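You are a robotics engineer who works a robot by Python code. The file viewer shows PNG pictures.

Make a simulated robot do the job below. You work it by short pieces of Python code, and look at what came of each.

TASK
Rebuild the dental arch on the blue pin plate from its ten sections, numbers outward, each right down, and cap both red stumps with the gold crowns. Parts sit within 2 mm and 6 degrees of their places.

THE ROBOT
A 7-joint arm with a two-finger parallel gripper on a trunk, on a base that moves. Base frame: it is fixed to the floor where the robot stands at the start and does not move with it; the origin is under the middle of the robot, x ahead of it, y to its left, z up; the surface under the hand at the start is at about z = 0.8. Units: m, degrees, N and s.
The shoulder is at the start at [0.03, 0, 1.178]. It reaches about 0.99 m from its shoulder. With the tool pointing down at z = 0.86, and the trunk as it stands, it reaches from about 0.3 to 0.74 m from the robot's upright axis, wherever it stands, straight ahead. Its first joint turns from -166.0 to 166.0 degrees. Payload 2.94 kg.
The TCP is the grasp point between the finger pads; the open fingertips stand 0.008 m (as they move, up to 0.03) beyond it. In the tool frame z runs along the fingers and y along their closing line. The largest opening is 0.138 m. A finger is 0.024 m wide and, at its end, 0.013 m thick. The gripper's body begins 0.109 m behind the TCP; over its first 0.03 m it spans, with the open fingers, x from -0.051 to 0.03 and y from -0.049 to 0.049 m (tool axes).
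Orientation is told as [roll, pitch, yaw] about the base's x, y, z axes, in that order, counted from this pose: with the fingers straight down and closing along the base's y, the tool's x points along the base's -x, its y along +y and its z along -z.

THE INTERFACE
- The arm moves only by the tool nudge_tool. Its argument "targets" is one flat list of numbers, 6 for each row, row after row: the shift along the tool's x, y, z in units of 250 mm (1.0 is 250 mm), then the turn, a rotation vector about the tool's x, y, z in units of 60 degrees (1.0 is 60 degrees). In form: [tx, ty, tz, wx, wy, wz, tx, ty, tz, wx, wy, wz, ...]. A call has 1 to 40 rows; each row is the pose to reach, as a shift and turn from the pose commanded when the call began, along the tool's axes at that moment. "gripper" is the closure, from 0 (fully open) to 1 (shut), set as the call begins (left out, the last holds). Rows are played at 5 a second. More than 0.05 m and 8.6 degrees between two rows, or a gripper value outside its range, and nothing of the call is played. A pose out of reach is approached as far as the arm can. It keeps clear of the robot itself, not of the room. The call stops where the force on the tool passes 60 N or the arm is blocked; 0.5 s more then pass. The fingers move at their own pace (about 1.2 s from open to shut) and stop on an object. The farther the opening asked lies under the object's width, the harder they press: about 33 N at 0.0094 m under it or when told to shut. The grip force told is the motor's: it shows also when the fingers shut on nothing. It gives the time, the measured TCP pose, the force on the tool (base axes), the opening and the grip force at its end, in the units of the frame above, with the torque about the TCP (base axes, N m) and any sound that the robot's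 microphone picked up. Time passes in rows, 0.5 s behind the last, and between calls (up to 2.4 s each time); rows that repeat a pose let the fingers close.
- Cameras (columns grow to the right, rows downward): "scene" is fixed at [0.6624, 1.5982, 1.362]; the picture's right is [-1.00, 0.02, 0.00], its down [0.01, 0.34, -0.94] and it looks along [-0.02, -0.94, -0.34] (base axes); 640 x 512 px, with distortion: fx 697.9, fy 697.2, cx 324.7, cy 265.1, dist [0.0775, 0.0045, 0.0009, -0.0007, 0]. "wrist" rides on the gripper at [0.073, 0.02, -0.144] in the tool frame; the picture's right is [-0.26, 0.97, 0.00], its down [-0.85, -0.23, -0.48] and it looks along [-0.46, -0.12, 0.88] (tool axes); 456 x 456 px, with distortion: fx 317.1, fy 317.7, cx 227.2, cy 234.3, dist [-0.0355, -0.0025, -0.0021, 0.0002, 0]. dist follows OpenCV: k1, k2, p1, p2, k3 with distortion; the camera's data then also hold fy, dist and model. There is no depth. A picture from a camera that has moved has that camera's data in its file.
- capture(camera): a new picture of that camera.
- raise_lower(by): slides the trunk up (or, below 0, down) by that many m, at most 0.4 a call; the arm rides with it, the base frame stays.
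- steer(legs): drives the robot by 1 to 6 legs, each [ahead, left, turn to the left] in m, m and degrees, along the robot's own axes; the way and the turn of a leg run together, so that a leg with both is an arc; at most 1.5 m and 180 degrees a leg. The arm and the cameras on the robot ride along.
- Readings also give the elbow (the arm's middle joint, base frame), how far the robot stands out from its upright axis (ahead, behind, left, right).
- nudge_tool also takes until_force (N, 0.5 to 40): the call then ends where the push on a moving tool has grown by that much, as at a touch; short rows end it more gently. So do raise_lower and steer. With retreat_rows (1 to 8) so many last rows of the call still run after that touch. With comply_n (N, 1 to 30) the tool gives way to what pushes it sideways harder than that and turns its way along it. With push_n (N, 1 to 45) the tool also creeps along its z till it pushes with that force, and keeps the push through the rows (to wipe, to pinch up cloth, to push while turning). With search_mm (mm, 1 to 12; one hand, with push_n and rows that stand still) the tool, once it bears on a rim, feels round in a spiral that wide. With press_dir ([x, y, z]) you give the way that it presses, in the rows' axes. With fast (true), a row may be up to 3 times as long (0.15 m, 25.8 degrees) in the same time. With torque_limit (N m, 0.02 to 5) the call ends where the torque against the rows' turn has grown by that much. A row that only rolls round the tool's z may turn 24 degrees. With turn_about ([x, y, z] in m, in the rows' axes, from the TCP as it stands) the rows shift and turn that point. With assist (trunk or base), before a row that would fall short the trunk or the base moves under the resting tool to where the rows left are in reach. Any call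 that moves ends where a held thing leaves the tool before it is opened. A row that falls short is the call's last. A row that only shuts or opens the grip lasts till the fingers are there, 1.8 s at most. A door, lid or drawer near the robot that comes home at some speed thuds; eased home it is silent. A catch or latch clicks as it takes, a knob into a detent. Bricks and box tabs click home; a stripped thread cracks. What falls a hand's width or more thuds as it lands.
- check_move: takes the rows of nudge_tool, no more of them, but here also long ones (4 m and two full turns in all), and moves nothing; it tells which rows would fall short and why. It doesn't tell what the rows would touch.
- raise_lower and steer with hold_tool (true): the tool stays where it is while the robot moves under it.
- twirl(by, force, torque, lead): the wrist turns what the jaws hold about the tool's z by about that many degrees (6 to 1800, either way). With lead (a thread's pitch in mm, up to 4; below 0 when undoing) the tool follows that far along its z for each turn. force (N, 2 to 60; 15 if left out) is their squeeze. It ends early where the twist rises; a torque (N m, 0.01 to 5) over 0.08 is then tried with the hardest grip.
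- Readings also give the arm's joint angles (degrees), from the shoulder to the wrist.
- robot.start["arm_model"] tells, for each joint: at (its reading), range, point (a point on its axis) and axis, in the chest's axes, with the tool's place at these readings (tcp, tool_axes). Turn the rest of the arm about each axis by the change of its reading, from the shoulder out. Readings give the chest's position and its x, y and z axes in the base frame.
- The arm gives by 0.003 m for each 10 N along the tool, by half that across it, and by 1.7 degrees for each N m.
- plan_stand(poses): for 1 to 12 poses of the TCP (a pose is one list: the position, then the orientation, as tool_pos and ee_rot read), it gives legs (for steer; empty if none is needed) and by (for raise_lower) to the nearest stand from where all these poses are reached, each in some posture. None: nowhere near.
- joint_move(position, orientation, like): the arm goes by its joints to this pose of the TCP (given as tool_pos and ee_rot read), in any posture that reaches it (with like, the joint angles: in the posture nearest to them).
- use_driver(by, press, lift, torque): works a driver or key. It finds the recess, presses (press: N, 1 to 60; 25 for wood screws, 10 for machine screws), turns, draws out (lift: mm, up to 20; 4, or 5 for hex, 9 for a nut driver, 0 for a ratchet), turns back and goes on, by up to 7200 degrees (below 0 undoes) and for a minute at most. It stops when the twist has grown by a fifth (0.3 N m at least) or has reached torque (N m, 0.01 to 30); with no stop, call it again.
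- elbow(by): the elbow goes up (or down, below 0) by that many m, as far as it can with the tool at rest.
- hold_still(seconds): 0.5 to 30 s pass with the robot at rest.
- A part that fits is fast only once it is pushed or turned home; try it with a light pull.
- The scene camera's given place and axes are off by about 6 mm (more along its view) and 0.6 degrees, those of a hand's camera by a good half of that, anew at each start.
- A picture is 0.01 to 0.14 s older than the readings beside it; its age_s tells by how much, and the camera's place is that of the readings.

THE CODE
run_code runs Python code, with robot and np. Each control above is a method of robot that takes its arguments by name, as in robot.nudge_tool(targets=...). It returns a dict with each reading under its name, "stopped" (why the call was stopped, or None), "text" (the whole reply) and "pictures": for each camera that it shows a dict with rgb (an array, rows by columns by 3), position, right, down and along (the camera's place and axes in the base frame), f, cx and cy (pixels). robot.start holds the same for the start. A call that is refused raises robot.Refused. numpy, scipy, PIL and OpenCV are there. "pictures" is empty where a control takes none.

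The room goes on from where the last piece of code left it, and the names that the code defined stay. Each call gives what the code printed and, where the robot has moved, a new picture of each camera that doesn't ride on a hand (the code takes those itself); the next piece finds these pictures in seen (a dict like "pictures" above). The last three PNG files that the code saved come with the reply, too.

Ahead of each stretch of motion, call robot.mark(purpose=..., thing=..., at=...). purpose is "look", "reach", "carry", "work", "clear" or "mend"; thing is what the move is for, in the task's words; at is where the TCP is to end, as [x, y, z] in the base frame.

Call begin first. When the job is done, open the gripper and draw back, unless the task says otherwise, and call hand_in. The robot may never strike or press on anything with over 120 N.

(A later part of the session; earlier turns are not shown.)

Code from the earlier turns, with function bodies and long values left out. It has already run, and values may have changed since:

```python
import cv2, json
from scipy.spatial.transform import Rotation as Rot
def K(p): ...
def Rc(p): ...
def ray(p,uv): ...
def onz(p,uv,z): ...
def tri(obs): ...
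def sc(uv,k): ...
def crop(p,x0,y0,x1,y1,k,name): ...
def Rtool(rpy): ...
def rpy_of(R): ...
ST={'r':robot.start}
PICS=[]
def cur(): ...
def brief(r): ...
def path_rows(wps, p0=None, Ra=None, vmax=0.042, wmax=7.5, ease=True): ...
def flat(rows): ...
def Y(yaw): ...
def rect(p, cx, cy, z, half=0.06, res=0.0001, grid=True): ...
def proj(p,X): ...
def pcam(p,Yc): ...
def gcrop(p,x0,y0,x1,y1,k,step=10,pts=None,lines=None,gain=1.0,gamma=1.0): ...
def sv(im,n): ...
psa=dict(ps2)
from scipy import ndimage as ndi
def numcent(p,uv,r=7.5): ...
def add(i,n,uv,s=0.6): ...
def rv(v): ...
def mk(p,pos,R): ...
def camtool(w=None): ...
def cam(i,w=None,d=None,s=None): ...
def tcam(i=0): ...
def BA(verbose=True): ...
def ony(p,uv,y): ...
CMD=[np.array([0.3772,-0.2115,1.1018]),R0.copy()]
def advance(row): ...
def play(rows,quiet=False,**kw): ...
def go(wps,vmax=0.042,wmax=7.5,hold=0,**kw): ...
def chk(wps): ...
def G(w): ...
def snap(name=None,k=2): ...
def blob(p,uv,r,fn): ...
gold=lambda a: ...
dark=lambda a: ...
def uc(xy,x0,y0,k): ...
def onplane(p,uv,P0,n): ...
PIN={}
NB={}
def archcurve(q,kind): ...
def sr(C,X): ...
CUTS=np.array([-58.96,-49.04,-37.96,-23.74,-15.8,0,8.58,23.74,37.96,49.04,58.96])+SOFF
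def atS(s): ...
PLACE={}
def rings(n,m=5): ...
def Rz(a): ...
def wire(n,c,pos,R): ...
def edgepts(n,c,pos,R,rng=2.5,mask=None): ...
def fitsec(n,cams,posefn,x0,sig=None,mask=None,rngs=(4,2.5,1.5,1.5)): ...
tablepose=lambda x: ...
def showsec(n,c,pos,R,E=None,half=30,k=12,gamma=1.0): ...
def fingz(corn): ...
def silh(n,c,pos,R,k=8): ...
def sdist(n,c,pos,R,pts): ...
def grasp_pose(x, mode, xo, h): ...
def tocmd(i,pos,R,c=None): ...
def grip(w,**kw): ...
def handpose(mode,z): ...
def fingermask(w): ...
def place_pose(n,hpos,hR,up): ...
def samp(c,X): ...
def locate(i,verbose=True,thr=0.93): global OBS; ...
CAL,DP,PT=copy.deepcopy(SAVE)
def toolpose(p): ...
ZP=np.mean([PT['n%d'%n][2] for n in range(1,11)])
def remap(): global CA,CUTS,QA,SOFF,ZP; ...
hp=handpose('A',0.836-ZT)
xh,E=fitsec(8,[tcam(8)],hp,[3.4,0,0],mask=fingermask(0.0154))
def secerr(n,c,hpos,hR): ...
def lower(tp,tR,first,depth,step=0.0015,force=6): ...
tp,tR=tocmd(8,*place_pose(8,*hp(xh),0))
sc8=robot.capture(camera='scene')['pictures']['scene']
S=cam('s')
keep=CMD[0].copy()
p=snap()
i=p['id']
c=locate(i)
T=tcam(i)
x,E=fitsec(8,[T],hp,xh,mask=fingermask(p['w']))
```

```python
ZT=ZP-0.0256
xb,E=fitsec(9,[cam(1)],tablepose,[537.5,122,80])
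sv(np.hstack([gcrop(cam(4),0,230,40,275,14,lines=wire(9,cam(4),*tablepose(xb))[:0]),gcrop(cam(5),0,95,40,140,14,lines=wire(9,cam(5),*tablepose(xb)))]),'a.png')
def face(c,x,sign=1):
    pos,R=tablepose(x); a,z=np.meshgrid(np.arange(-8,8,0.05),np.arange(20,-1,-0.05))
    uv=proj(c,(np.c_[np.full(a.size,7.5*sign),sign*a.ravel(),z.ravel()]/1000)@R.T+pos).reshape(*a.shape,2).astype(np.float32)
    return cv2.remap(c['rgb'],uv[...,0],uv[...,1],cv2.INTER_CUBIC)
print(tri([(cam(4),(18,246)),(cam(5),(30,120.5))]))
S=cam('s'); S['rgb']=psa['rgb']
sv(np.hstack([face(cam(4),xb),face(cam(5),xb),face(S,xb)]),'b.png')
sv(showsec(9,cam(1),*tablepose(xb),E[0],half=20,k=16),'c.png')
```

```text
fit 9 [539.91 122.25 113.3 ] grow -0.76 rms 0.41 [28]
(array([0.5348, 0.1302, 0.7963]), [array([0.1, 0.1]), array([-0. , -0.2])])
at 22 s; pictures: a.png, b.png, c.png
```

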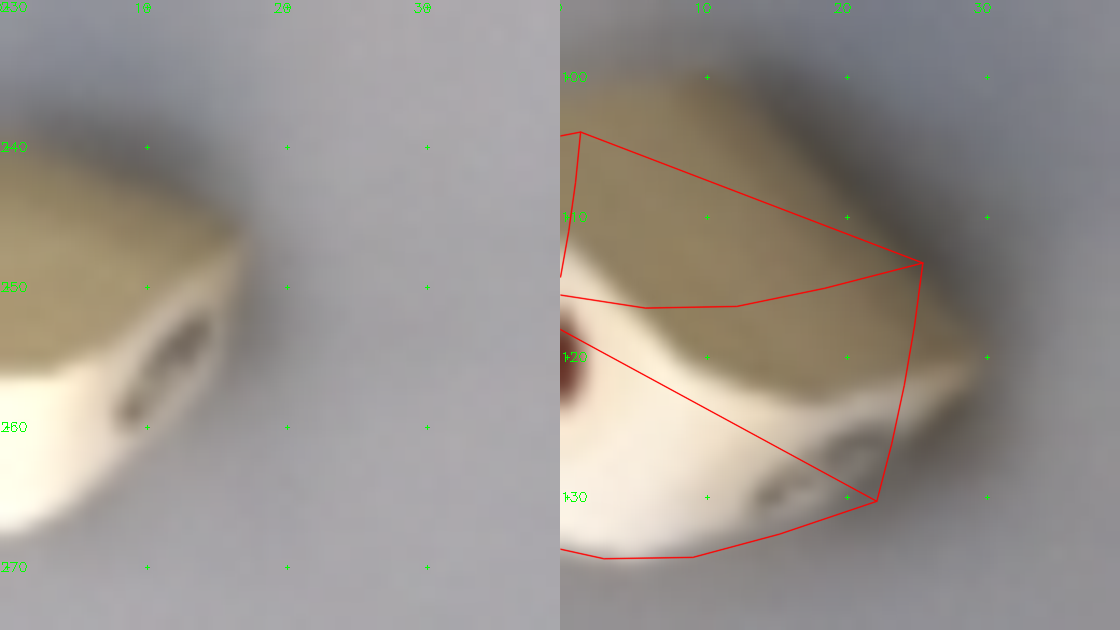

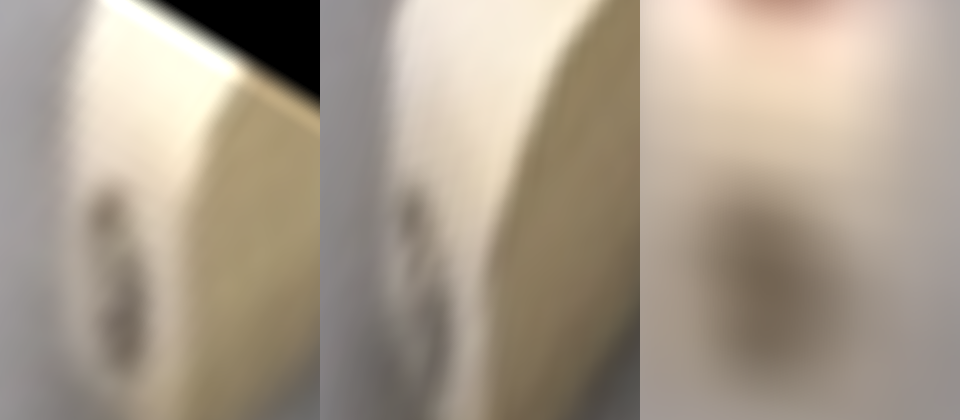

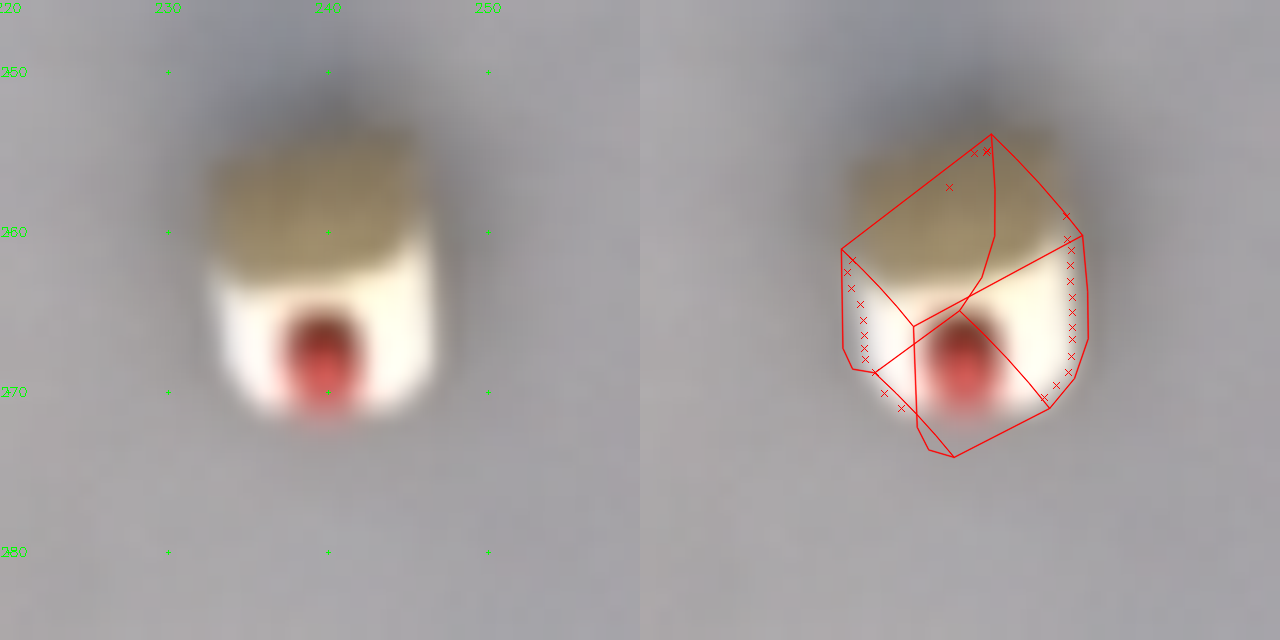

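```python
EK=[0.6]
def edgepts(n,c,pos,R,rng=2.5,mask=None):
    Cn=silh(n,c,pos,R); Sm=ndi.gaussian_filter1d(Cn,4,axis=0,mode='wrap'); T=np.roll(Sm,-2,0)-np.roll(Sm,2,0); T/=np.linalg.norm(T,axis=1)[:,None]
    N=np.c_[T[:,1],-T[:,0]]
    if ((Cn-Cn.mean(0))*N).sum()<0: N=-N
    L=(CUTS[n]-CUTS[n-1])/2000; hw=0.0058 if n in(1,10) else 0.0045
    if n in (2,9): L=0.003;hw=0.003
    th=cv2.convexHull(proj(c,np.array([[a,b,z] for a in(-hw,hw) for b in (-L,L) for z in (0.02,0.025 if n in(2,9,1,10) else 0.029)])@R.T+pos).astype(np.float32))
    img=c['rgb'].astype(np.float32); img=0.65*img[...,0]+0.35*img[...,1]-EK[0]*img[...,2]
    ts=np.arange(-rng-1,rng+1.01,0.1); out=[]
    for q,nn in zip(Cn[::8],N[::8]):
        if q.min()<2 or q[0]>img.shape[1]-3 or q[1]>img.shape[0]-3: continue
        if cv2.pointPolygonTest(th,(float(q[0]),float(q[1])),True)>-1: continue
        if mask is not None and not mask(q): continue
        X=q+ts[:,None]*nn; v=ndi.map_coordinates(img,[X[:,1],X[:,0]],order=1); g=-ndi.gaussian_filter1d(v,5,order=1)*10
        g=g[10:-10]; j=np.argmax(g)
        if 0<j<len(g)-1 and g[j]>5-3*EK[0]: out.append(X[j+10])
    return np.array(out).reshape(-1,2)
print(onz(cam(5),[(10.5,99.7),(30,120.5)],ZT))
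xb,E=fitsec(9,[cam(5)],tablepose,[537.5,122,78],rngs=(2,1.5)); xb4,_=fitsec(9,[cam(4)],tablepose,xb,sig=[1,1,0.2],rngs=(2,1.5))
S=cam('s'); S['rgb']=psa['rgb']; xbs,_=fitsec(9,[S],tablepose,xb,sig=[2,2,0.2],rngs=(2,1.5))
def stretch(a): g=a.astype(float).mean(-1); lo,hi=np.percentile(g[170:400,70:250],[0,98]); return np.repeat(np.clip((g-lo)/(hi-lo)*255,0,255).astype(np.uint8)[...,None],3,2)
sv(np.hstack([stretch(face(cam(4),xb4)),stretch(face(cam(5),xb)),stretch(face(S,xbs))]),'b.png')
sv(showsec(9,cam(5),*tablepose(xb),E[0]),'c.png')
print(psa['rgb'][260:268,358:367].mean(-1).round())
print(psa['rgb'][263:271,384:393].mean(-1).round())
```

```text
[[0.5322 0.1161 0.7992]
 [0.5333 0.1311 0.7992]]
fit 9 [537.55 123.    81.  ] grow 0.05 rms 0.47 [45]
fit 9 [537.32 122.9   81.  ] grow 0.13 rms 0.37 [38]
fit 9 [537.62 122.88  81.  ] grow 0.24 rms 0.27 [19]
[[162. 165. 191. 202. 202. 204. 203. 181. 169.]
 [161. 163. 180. 185. 180. 183. 184. 172. 165.]
 [160. 161. 173. 162. 131. 142. 168. 166. 160.]
 [158. 158. 163. 140. 106. 114. 143. 157. 153.]
 [158. 157. 157. 142. 106. 109. 136. 149. 147.]
 [159. 157. 154. 143. 112. 122. 144. 147. 145.]
 [161. 158. 153. 150. 143. 146. 149. 146. 147.]
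 [159. 157. 156. 157. 156. 155. 154. 148. 148.]]
[[179. 216. 229. 226. 227. 229. 226. 222. 198.]
 [177. 207. 212. 208. 209. 211. 208. 204. 187.]
 [175. 199. 201. 195. 192. 194. 197. 193. 179.]
 [171. 190. 185. 157. 133. 147. 185. 185. 173.]
 [167. 178. 177. 161. 129. 134. 174. 175. 164.]
 [163. 169. 165. 146. 121. 123. 162. 165. 156.]
 [161. 163. 160. 147. 137. 140. 157. 156. 150.]
 [162. 162. 161. 157. 154. 153. 154. 151. 148.]]
at 22 s; pictures: b.png, c.png
```

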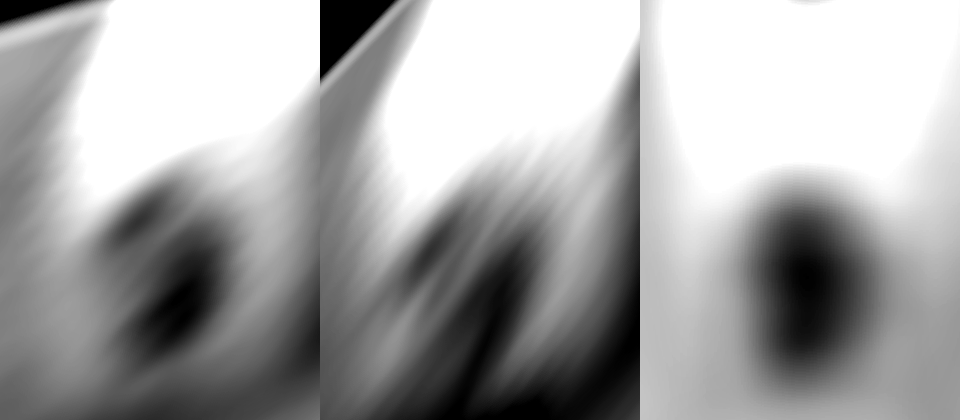

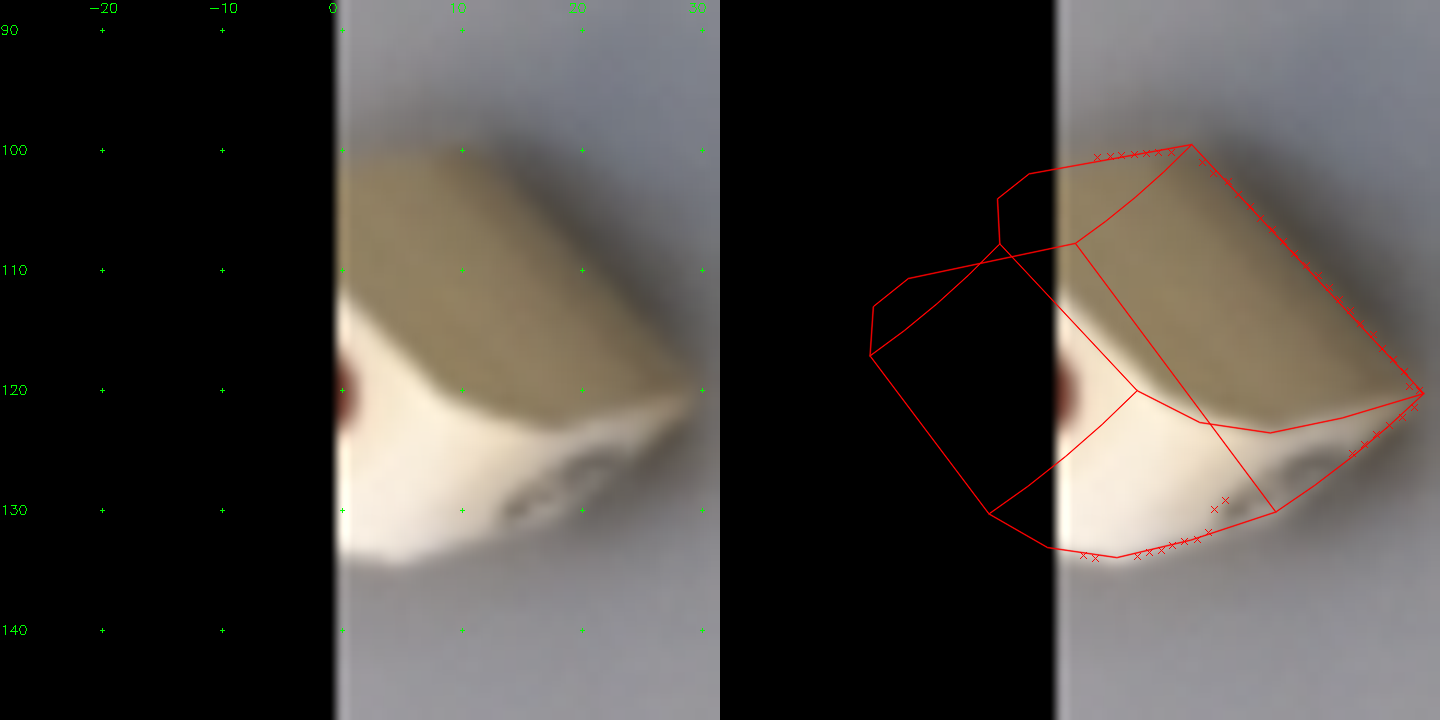

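```python
def leave(wps,w=0.034,up=0.035,**kw):
    s0=CMD[0].copy()
    rows=[[0]*6]*2+path_rows([(s0+[0,0,up],CMD[1].copy())]+wps,CMD[0],CMD[1])
    return play(rows,gripper=G(w),**kw)
robot.mark(purpose='clear',thing='section 8',at=[0.4654,0.4866,0.897])
go([(np.r_[CMD[0][:2],0.8608],CMD[1].copy())],quiet=True)
leave([],quiet=True)
p=snap(); i=p['id']; c=locate(i)
platepose=lambda x:(np.array([x[0]/1000,x[1]/1000,ZP]),Rz(x[2]))
def placed(n,c,**kw):
    P,phi=PLACE[n]; x,E=fitsec(n,[c],platepose,[P[0]*1000,P[1]*1000,phi],rngs=(2.5,1.5,1.5),**kw); print('placed off',(Rz(phi).T@(platepose(x)[0]-P)*1000).round(2),round(x[2]-phi,1)); return showsec(n,c,*platepose(x),E[0])
a=placed(8,c)
gp,gR=grasp_pose(xb,'B',0.0072,0.006)
robot.mark(purpose='reach',thing='section 9',at=gp.tolist())
go([([0.515,0.21,0.885],Y(166))])
p=snap('b.png'); c=cam(p['id']); x,E=fitsec(9,[c],tablepose,xb); sv(np.vstack([a,showsec(9,c,*tablepose(x),E[0])]),'a.png'); sv(face(c,x),'c.png')
```

```text
pic 13
numbers [(1, np.float64(0.993)), (5, np.float64(0.977)), (6, np.float64(0.991)), (7, np.float64(0.99)), (8, np.float64(0.983)), (9, np.float64(0.996)), (10, np.float64(0.986))] dp [-0.27 -0.33 -0.51  0.    0.01  0.05] res px [ 0.13  0.09 -0.05 -0.01 -0.01  0.03 -0.07 -0.09 -0.1   0.08  0.08 -0.03  0.03 -0.07]
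fit 8 [468.34 484.79 244.34] grow 0.16 rms 0.28 [76]
placed off [0.42 0.2  0.  ] -0.2
{'stopped': None, 'time_s': 26.4, 'tool_pos': [0.5153, 0.2102, 0.8846], 'ee_rot': [-0.3, 0.0, 166.2], 'force': [0.6, -0.1, 0.0], 'wrist_torque': [0.02, -0.03, 0.04], 'gripper_width': 0.0342, 'grasp_force': 0.1, 'joint angles': [7.6, 55.3, 44.6, 95.4, -48.3, 50.3, -108.8]}
["joints allow a turn about the tool's z of: [360.0, -70.0]"]
read-cmd mm [ 0.3  0.2 -0.4]
pic 14
fit 9 [537.93 123.53  81.96] grow 0.19 rms 0.30 [94]
at 26 s; pictures: scene, b.png, a.png, c.png
```

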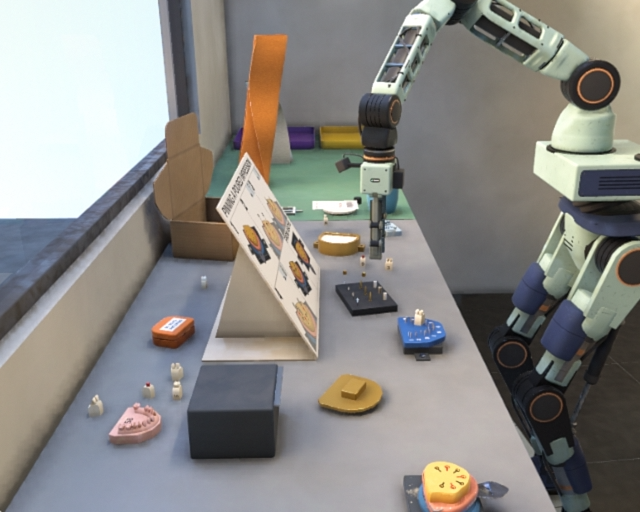

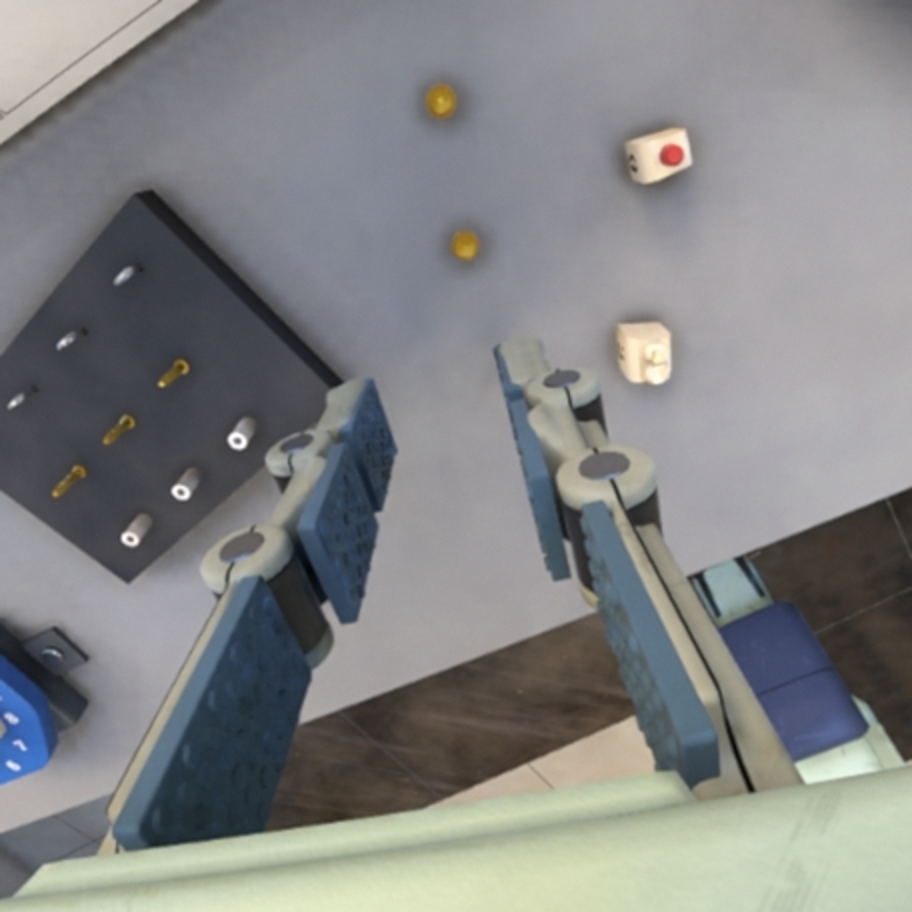

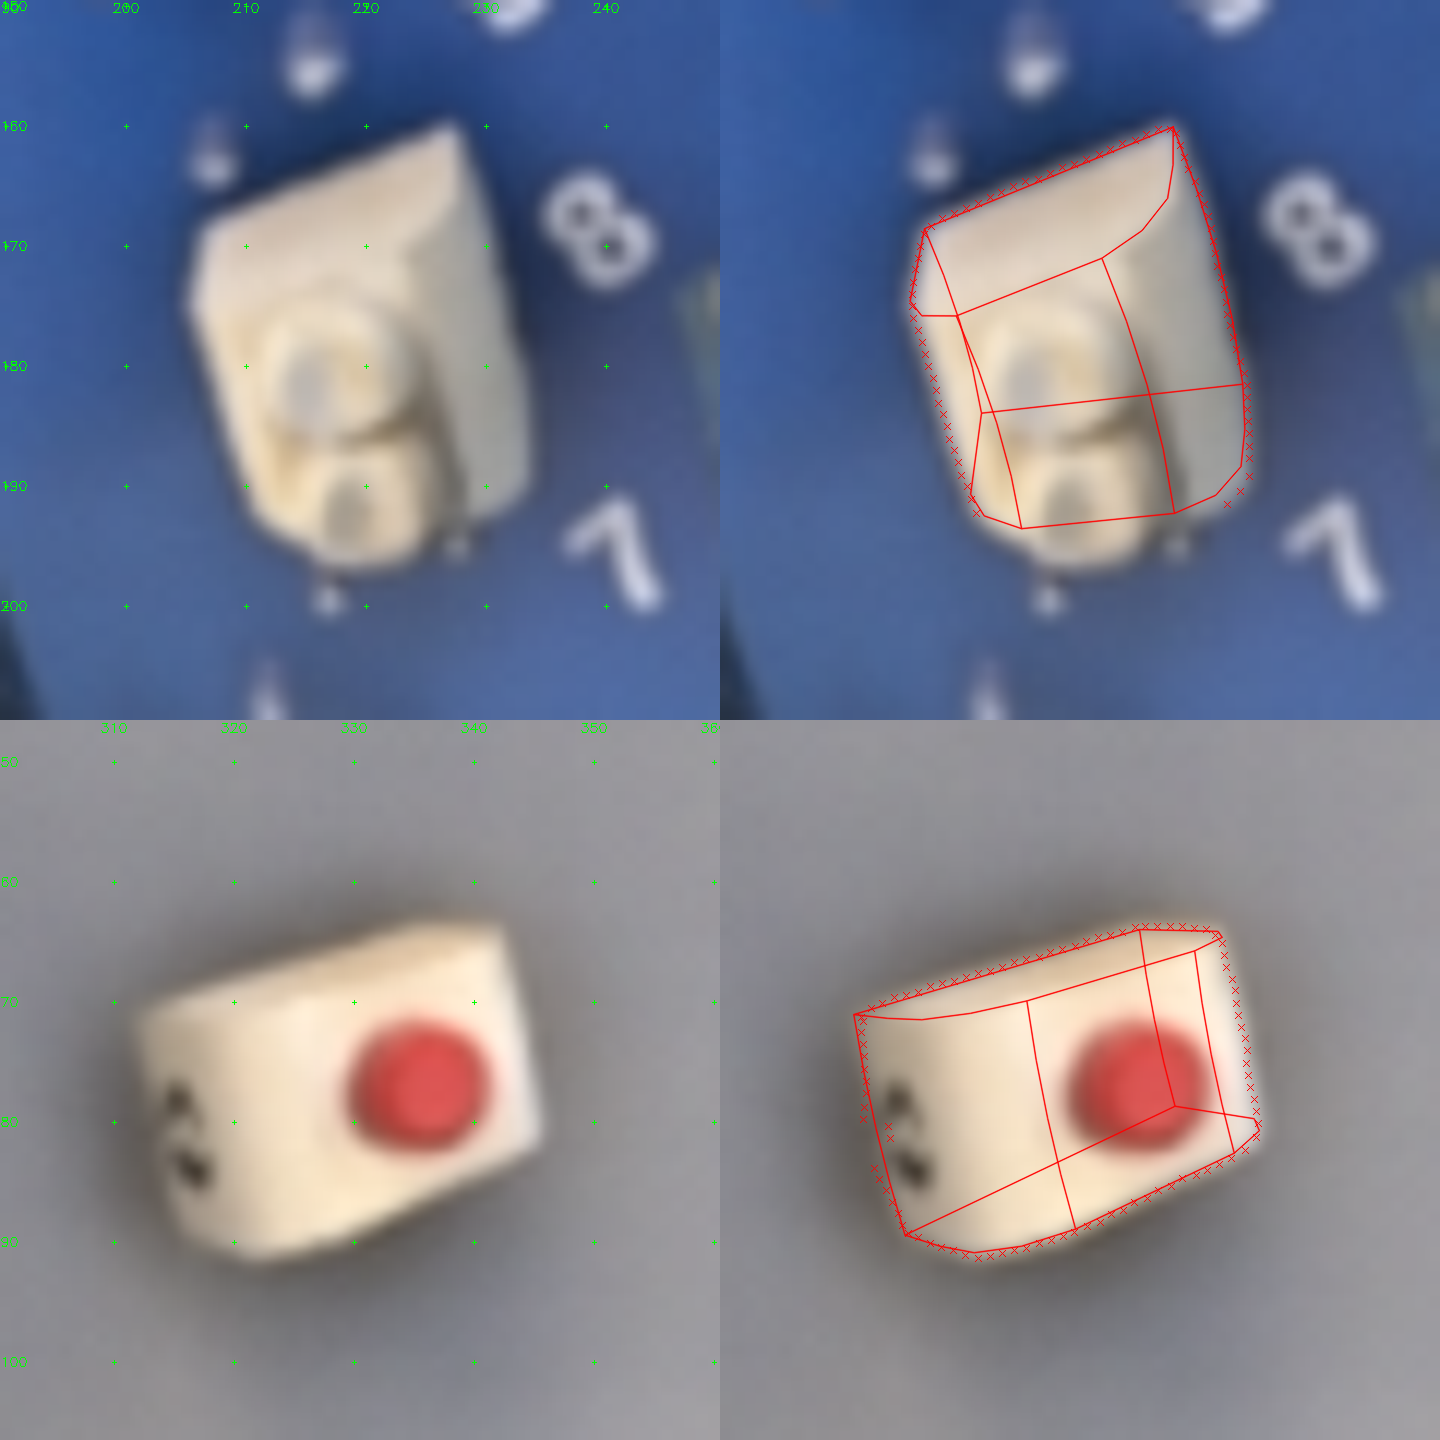

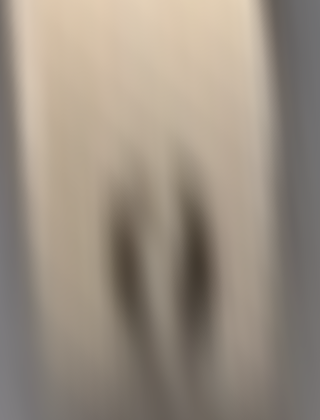

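```python
xb=x.copy(); out=[face(c,xb)[140:420].mean(-1)]
for n in (9,2):
    g=rect(cam(2),NB[n][0]/1000,NB[n][1]/1000,ZP,half=0.007,res=0.00005,grid=False)[...,0].astype(float)
    g=(g>200)*1.0; out.append(190-260*ndi.gaussian_filter(g,(45,8)))
sv(np.clip(np.hstack(out),0,255).astype(np.uint8),'a.png')
for i,n,uv,r in [(14,'c1',(220,50),13),(14,'c2',(232.5,122),12)]:
    u=blob(PICS[i],uv,r,gold); add(i,n,u,0.4)
for i,n,uv in [(14,'s1',(238,440)),(14,'s2',(182,491)),(14,'s3',(131,538))]:
    u=blob(PICS[i],sc(uv,2),2.6,dark); add(i,n,u,0.25); print(u,proj(cam(i),PT[n]))
def clear(n,side,xo,wopen=0.0154,others=None):
    # side=+1: fingers extend toward higher numbers. distances (mm) of the inner finger to other sections and to pins
    P,phi=PLACE[n]; R=Rz(phi)[:2,:2]; poly=np.array([[-wopen/2,-.012],[-wopen/2,.012],[-wopen/2-.013,.012],[-wopen/2-.013,-.012]])+[0,side*xo]
    poly=((poly@R.T+P[:2])*1000).astype(np.float32); d={}
    for m in range(1,11):
        if m==n: continue
        if (m-n)*side<0:
            Q=(rings(m,15)[:,0]@Rz(PLACE[m][1]).T+PLACE[m][0])[:,:2]*1000; Q=np.linspace(Q[0],Q[-1],20)
            d['s%d'%m]=min(-cv2.pointPolygonTest(poly,tuple(map(float,q)),True) for q in Q)
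        else:
            for k in 'io': d[f'p{m}{k}']=-cv2.pointPolygonTest(poly,tuple(map(float,PIN[f'{m}{k}'])),True)-1
    return {k:round(v,1) for k,v in d.items() if v<3}
for n,side in [(9,1),(10,1),(7,-1),(6,-1),(5,-1),(4,-1),(3,-1),(2,-1),(1,-1)]:
    Rg=rings(n); e=abs(Rg[0 if side>0 else -1,0,1]); xo=0.012-e
    print(n,'inner',(Rg[[0,-1],0,:2]*1000).round(1).tolist(),'outer',(Rg[[0,-1],-1,:2]*1000).round(1).tolist(),'xo %.1f'%(xo*1000),clear(n,side,xo),clear(n,side,xo,0.024),clear(n,side,xo,0.034))
```

```text
[118.2829 220.0192] [[119.533 221.352]]
[ 90.0051 245.8064] [[ 91.2764 247.1245]]
[ 64.7887 269.1593] [[ 65.8159 270.152 ]]
9 inner [[-7.7, -4.4], [-7.7, 4.5]] outer [[7.3, -5.7], [7.3, 5.6]] xo 7.6 {'s8': 0.9, 'p10i': 2.3} {} {}
10 inner [[-7.6, -4.0], [-7.6, 4.0]] outer [[7.3, -5.0], [7.4, 5.0]] xo 8.0 {'s9': 0.9} {} {}
7 inner [[-8.1, -4.8], [-8.1, 5.5]] outer [[6.2, -9.2], [6.6, 8.6]] xo 6.5 {'p4i': 1.2, 'p5i': -3.6, 'p5o': 1.4, 'p6i': 0.8, 's8': 0.9} {'p4i': -2.4, 'p5i': -3.2} {'p3i': 2.6, 'p4i': -2.4, 'p5i': 1.8}
6 inner [[-7.7, -2.0], [-7.7, 2.2]] outer [[6.9, -5.6], [6.9, 5.4]] xo 9.8 {'p3o': 1.6, 'p4i': -7.1, 'p4o': -1.3, 'p5i': -1.0, 's7': 0.9} {'p3i': -0.5, 'p3o': 1.6, 'p4i': -3.6, 'p4o': -0.9} {'p3i': -5.2, 'p3o': 1.6, 'p4i': 1.4}
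5 inner [[-8.3, -4.8], [-8.3, 4.0]] outer [[5.9, -9.7], [5.3, 10.4]] xo 8.0 {'p3i': -2.4, 'p3o': 2.1, 'p4i': 0.9, 's6': 0.8} {'p3i': -1.6} {}
4 inner [[-7.6, -2.7], [-7.6, 2.6]] outer [[7.3, -4.3], [7.3, 4.4]] xo 9.4 {'p2i': -2.0, 'p3i': 1.1, 's5': 0.9} {'p2i': 1.8} {}
3 inner [[-7.8, -5.7], [-7.9, 5.4]] outer [[7.0, -7.6], [7.0, 7.8]] xo 6.6 {'p1i': 2.2, 'p2i': 1.8, 's4': 0.9} {} {}
2 inner [[-7.7, -4.5], [-7.7, 4.4]] outer [[7.3, -5.7], [7.3, 5.7]] xo 7.6 {'p1i': 2.5, 's3': 0.9} {} {}
1 inner [[-7.6, -4.0], [-7.6, 4.0]] outer [[7.4, -5.0], [7.3, 5.0]] xo 8.0 {'s2': 0.9} {} {}
at 26 s; pictures: a.png
```

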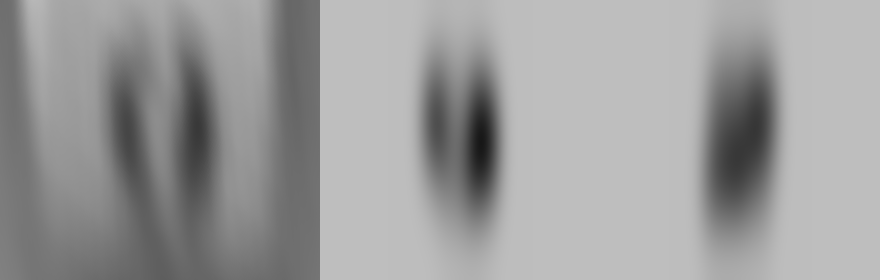

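```python
JOB={}
def approach(n,x,mode,xo,h,via=(),up=0.012,**kw):
    JOB.update(n=n,mode=mode,xo=xo,h=h)
    gp,gR=grasp_pose(x,mode,xo,h); robot.mark(purpose='reach',thing=f'section {n}',at=gp.tolist())
    go(list(via)+[(gp+[0,0,0.04],gR),(gp+[0,0,up],gR)],vmax=0.035,**kw)
    return measure(n,x)
def measure(n,x):
    p=snap('b.png'); c=cam(p['id']); EK[0]=0.4
    x,E=fitsec(n,[c],tablepose,x); JOB.update(x=x,pic=p['id']); JOB['im']=showsec(n,c,*tablepose(x),E[0],half=36,k=10); sv(JOB['im'],'a.png')
    print('in tool',(c['tR'].T@(tablepose(x)[0]-c['tp'])*1000).round(2),'yaw',round((x[2]-rpy_of(c['tR'])[2])%180-90,2)); return x
def take(w=0.010):
    n=JOB['n']; gp,gR=grasp_pose(JOB['x'],JOB['mode'],JOB['xo'],JOB['h']); Rg=rings(n); mid=(Rg[...,0].max()+Rg[...,0].min())/2
    gp=gp+Rz(JOB['x'][2])@[mid,0,0]
    tp,tR=tocmd(JOB['pic'],gp,gR); go([(tp,tR)],vmax=0.008,quiet=True)
    p=snap(); z0=cam(p['id'])['tp'][2]
    grip(w); p=snap(); z=np.mean([z0,cam(p['id'])['tp'][2],gp[2]])-ZT
    JOB['hp']=handpose(JOB['mode'],z); JOB['xh']=np.array([JOB['xo']*1000,0,0]); print('z in hand',z)
    sv(np.vstack([JOB['im'],inhand(p['id'])]),'a.png')
def inhand(i,keep=True,k=0.2,mask=None,rngs=(3,2,1.5,1.5)):
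    EK[0]=k; T=tcam(i); x,E=fitsec(JOB['n'],[T],JOB['hp'],JOB['xh'],mask=mask or fingermask(PICS[i]['w']),rngs=rngs)
    if keep: JOB['xh']=x
    return showsec(JOB['n'],T,*JOB['hp'](x),E[0],half=36,k=10)
x=approach(9,xb,'B',0.0074,0.006)
if np.abs(x-xb).max()<3: take()
```

```text
{'stopped': None, 'time_s': 27.8, 'tool_pos': [0.5305, 0.125, 0.8477], 'ee_rot': [-0.2, -0.1, 172.0], 'force': [-0.1, -1.1, -0.5], 'wrist_torque': [0.0, 0.01, 0.03], 'gripper_width': 0.0342, 'grasp_force': 0.1, 'joint angles': [16.4, 57.9, 42.3, 97.7, -52.0, 46.0, -120.9]}
["joints allow a turn about the tool's z of: [360.0, -60.0]"]
read-cmd mm [-0.1  0.4 -0.5]
pic 15
fit 9 [538.09 123.74  81.59] grow 0.16 rms 0.30 [85]
in tool [ 7.67  0.19 48.55] yaw -0.36
pic 16
{'stopped': None, 'time_s': 29.5, 'tool_pos': [0.5304, 0.1255, 0.8363], 'ee_rot': [0.3, 0.1, 171.4], 'force': [-0.7, -0.4, 0.6], 'wrist_torque': [0.01, 0.02, 0.0], 'gripper_width': 0.0152, 'grasp_force': 16.1, 'joint angles': [15.2, 59.0, 41.0, 97.2, -52.8, 45.3, -119.6]}
['mean force: [-0.44, 0.08, 0.01]', "joints allow a turn about the tool's z of: [360.0, -60.0]"]
read-cmd mm [-0.4  1.  -0.3]
pic 17
z in hand 0.037021440055224786
fit 9 [ 8.   -0.28  0.36] grow 0.08 rms 0.15 [62]
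at 30 s; pictures: scene, b.png, a.png
```

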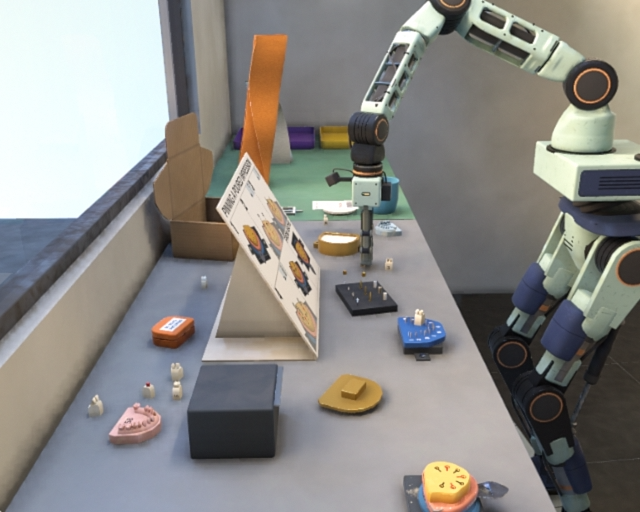

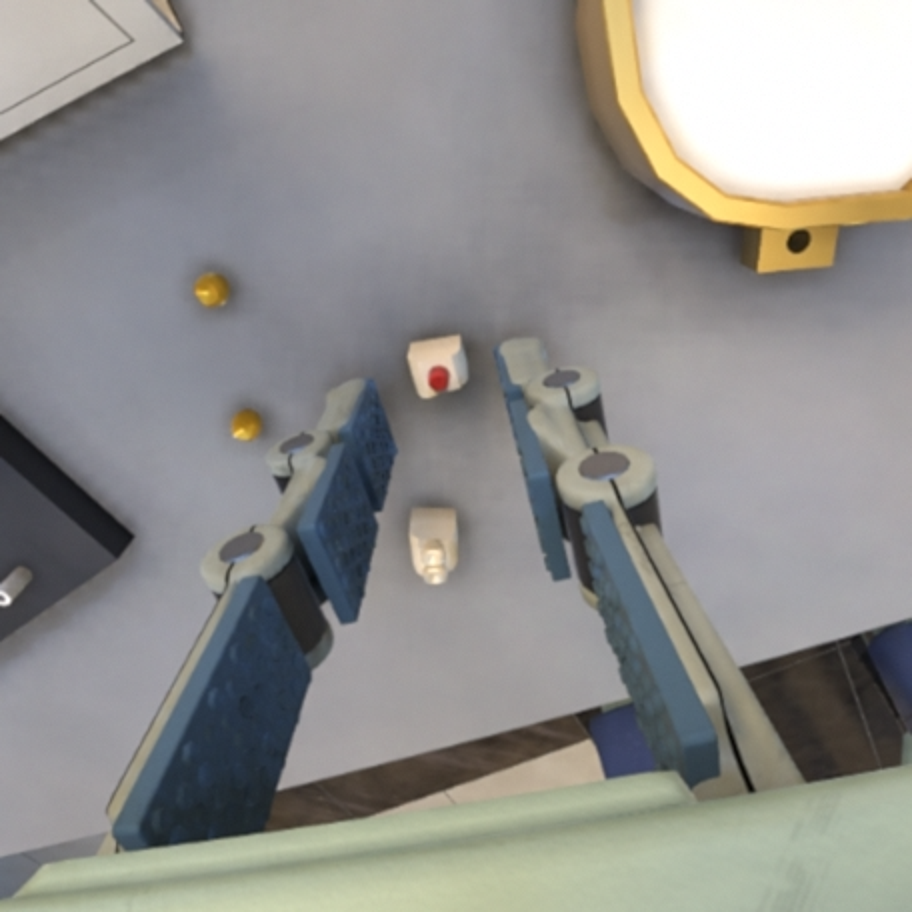

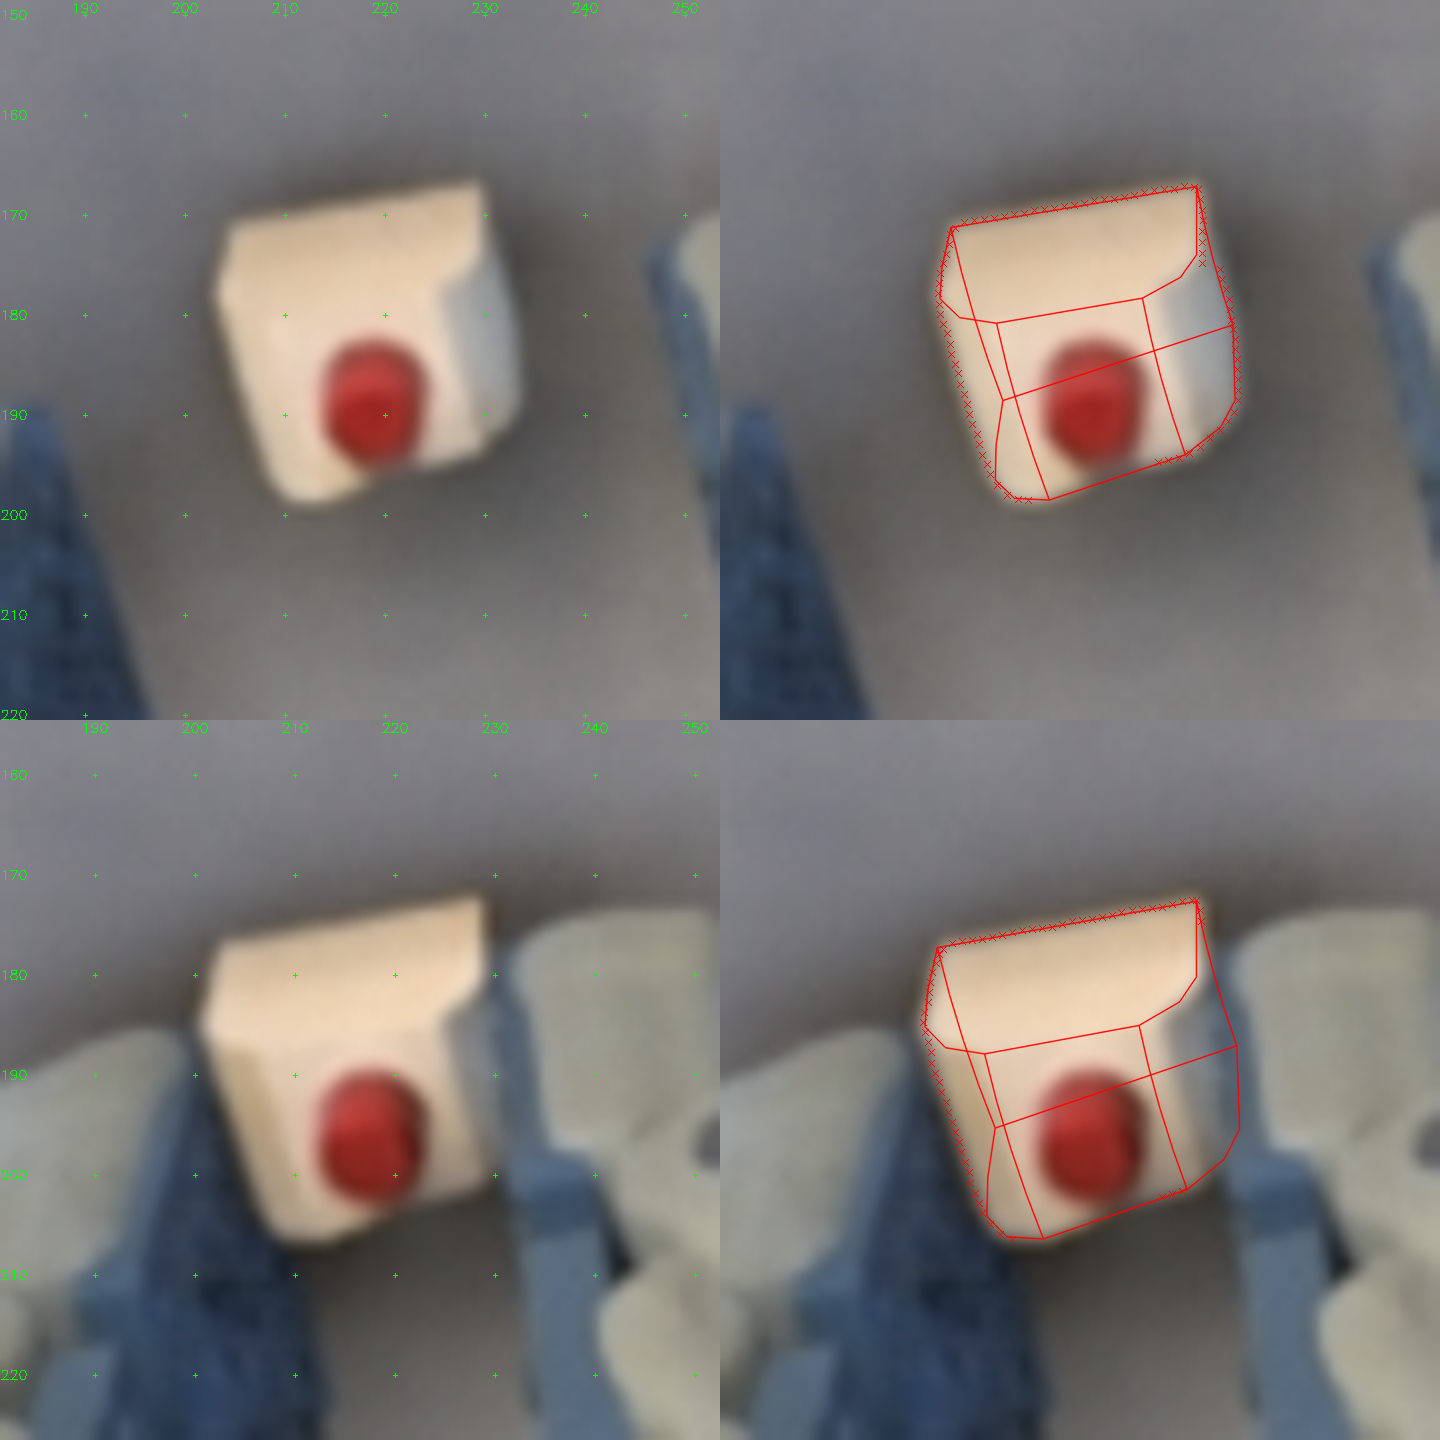

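```python
def yaw_of(R): return rpy_of(R)[2]
def spline(pts,n=60):
    # rounded polyline (corner cutting)
    P=np.array(pts,float)
    for it in range(3):
        Q=[P[0]]
        for a,b in zip(P[:-1],P[1:]):
            d=np.linalg.norm(b-a); t=min(0.25,0.02/(2**it)/max(d,1e-6)); Q+=[a+(b-a)*t,b-(b-a)*t]
        P=np.array(Q+[P[-1]])
    return P
def flow(pts,Rend,turn=None,lead=0.02,tail=0.03,Rstart=None):
    # waypoints along a rounded path; the hand turns by 'turn' degrees about the vertical on the way
    Ra=CMD[1].copy() if Rstart is None else Rstart
    P=spline([CMD[0]]+list(pts)); s=np.r_[0,np.cumsum(np.linalg.norm(np.diff(P,axis=0),axis=1))]
    ss=np.unique(np.r_[s,np.linspace(0,s[-1],30)])[1:]
    if turn is None: turn=(yaw_of(Rend)-yaw_of(Ra)+180)%360-180
    rest=Rot.from_matrix((Rz(turn)@Ra).T@Rend).as_rotvec(degrees=True)
    out=[]
    for u in ss:
        t=np.clip((u-lead)/max(s[-1]-lead-tail,1e-6),0,1) if u<s[-1]-1e-9 else 1
        out.append((np.array([np.interp(u,s,P[:,j]) for j in range(3)]),Rz(turn*t)@Ra@rv(rest*t)))
    return out
def hover_pose(side,up=0.014,off=0.003):
    n=JOB['n']; pp,pR=place_pose(n,*JOB['hp'](JOB['xh']),up); return pp+Rz(PLACE[n][1])@[0,side*off,0],pR
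def platecheck(keep=False):
    p=snap('b.png'); p['loaded']=np.abs(ST['r']['force']).max()>2; i=p['id']; c=locate(i); JOB['pic']=i
    a=inhand(i,keep=keep,rngs=(1.5,1.5)); n=JOB['n']
    print('held',JOB['xh']); e=secerr(n,c,*JOB['hp'](JOB['xh']))
    sv(showsec(n,tcam(i),*JOB['hp'](JOB['xh']),half=45,k=8),'a.png'); return e
pp,pR=hover_pose(+1); s0=CMD[0].copy()
robot.mark(purpose='carry',thing='section 9',at=hover_pose(1,0,0)[0].tolist())
wps=flow([s0+[0,0,0.065],[0.48,0.33,0.91],pp+[0,0,0.035],pp],pR,turn=(yaw_of(pR)-yaw_of(CMD[1])))
chk(wps); go(wps,wmax=8.2)
platecheck()
```

```text
28 rows: every row is in reach
{'stopped': None, 'time_s': 35.2, 'tool_pos': [0.4898, 0.4808, 0.8753], 'ee_rot': [0.3, -0.4, -13.6], 'force': [0.0, -0.2, 0.3], 'wrist_torque': [0.01, -0.05, 0.0], 'gripper_width': 0.0152, 'grasp_force': 16.0, 'joint angles': [-43.7, 66.0, 5.7, 54.2, -6.2, 59.6, 62.7]}
["joints allow a turn about the tool's z of: [120.0, -250.0]"]
read-cmd mm [-1.2  2.  -0.5]
pic 18
numbers [(1, np.float64(0.99)), (2, np.float64(0.993)), (3, np.float64(0.995)), (4, np.float64(0.994)), (5, np.float64(0.987)), (6, np.float64(0.99)), (7, np.float64(0.991)), (8, np.float64(0.971)), (9, np.float64(0.968))] dp [ 0.93 -1.99 -0.28 -0.05 -0.01  0.03] res px [-0.08  0.03  0.02 -0.07  0.02  0.03 -0.01 -0.   -0.   -0.02  0.01 -0.   -0.03  0.01  0.1  -0.   -0.03  0.04]
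fit 9 [ 7.99 -0.31  0.41] grow -0.07 rms 0.34 [63]
held [ 8.0035 -0.2827  0.359 ]
section off (out,along,up) mm [-0.05  3.06 13.16] deg [0.44 0.17 0.24]
at 35 s; pictures: scene, b.png, a.png
```

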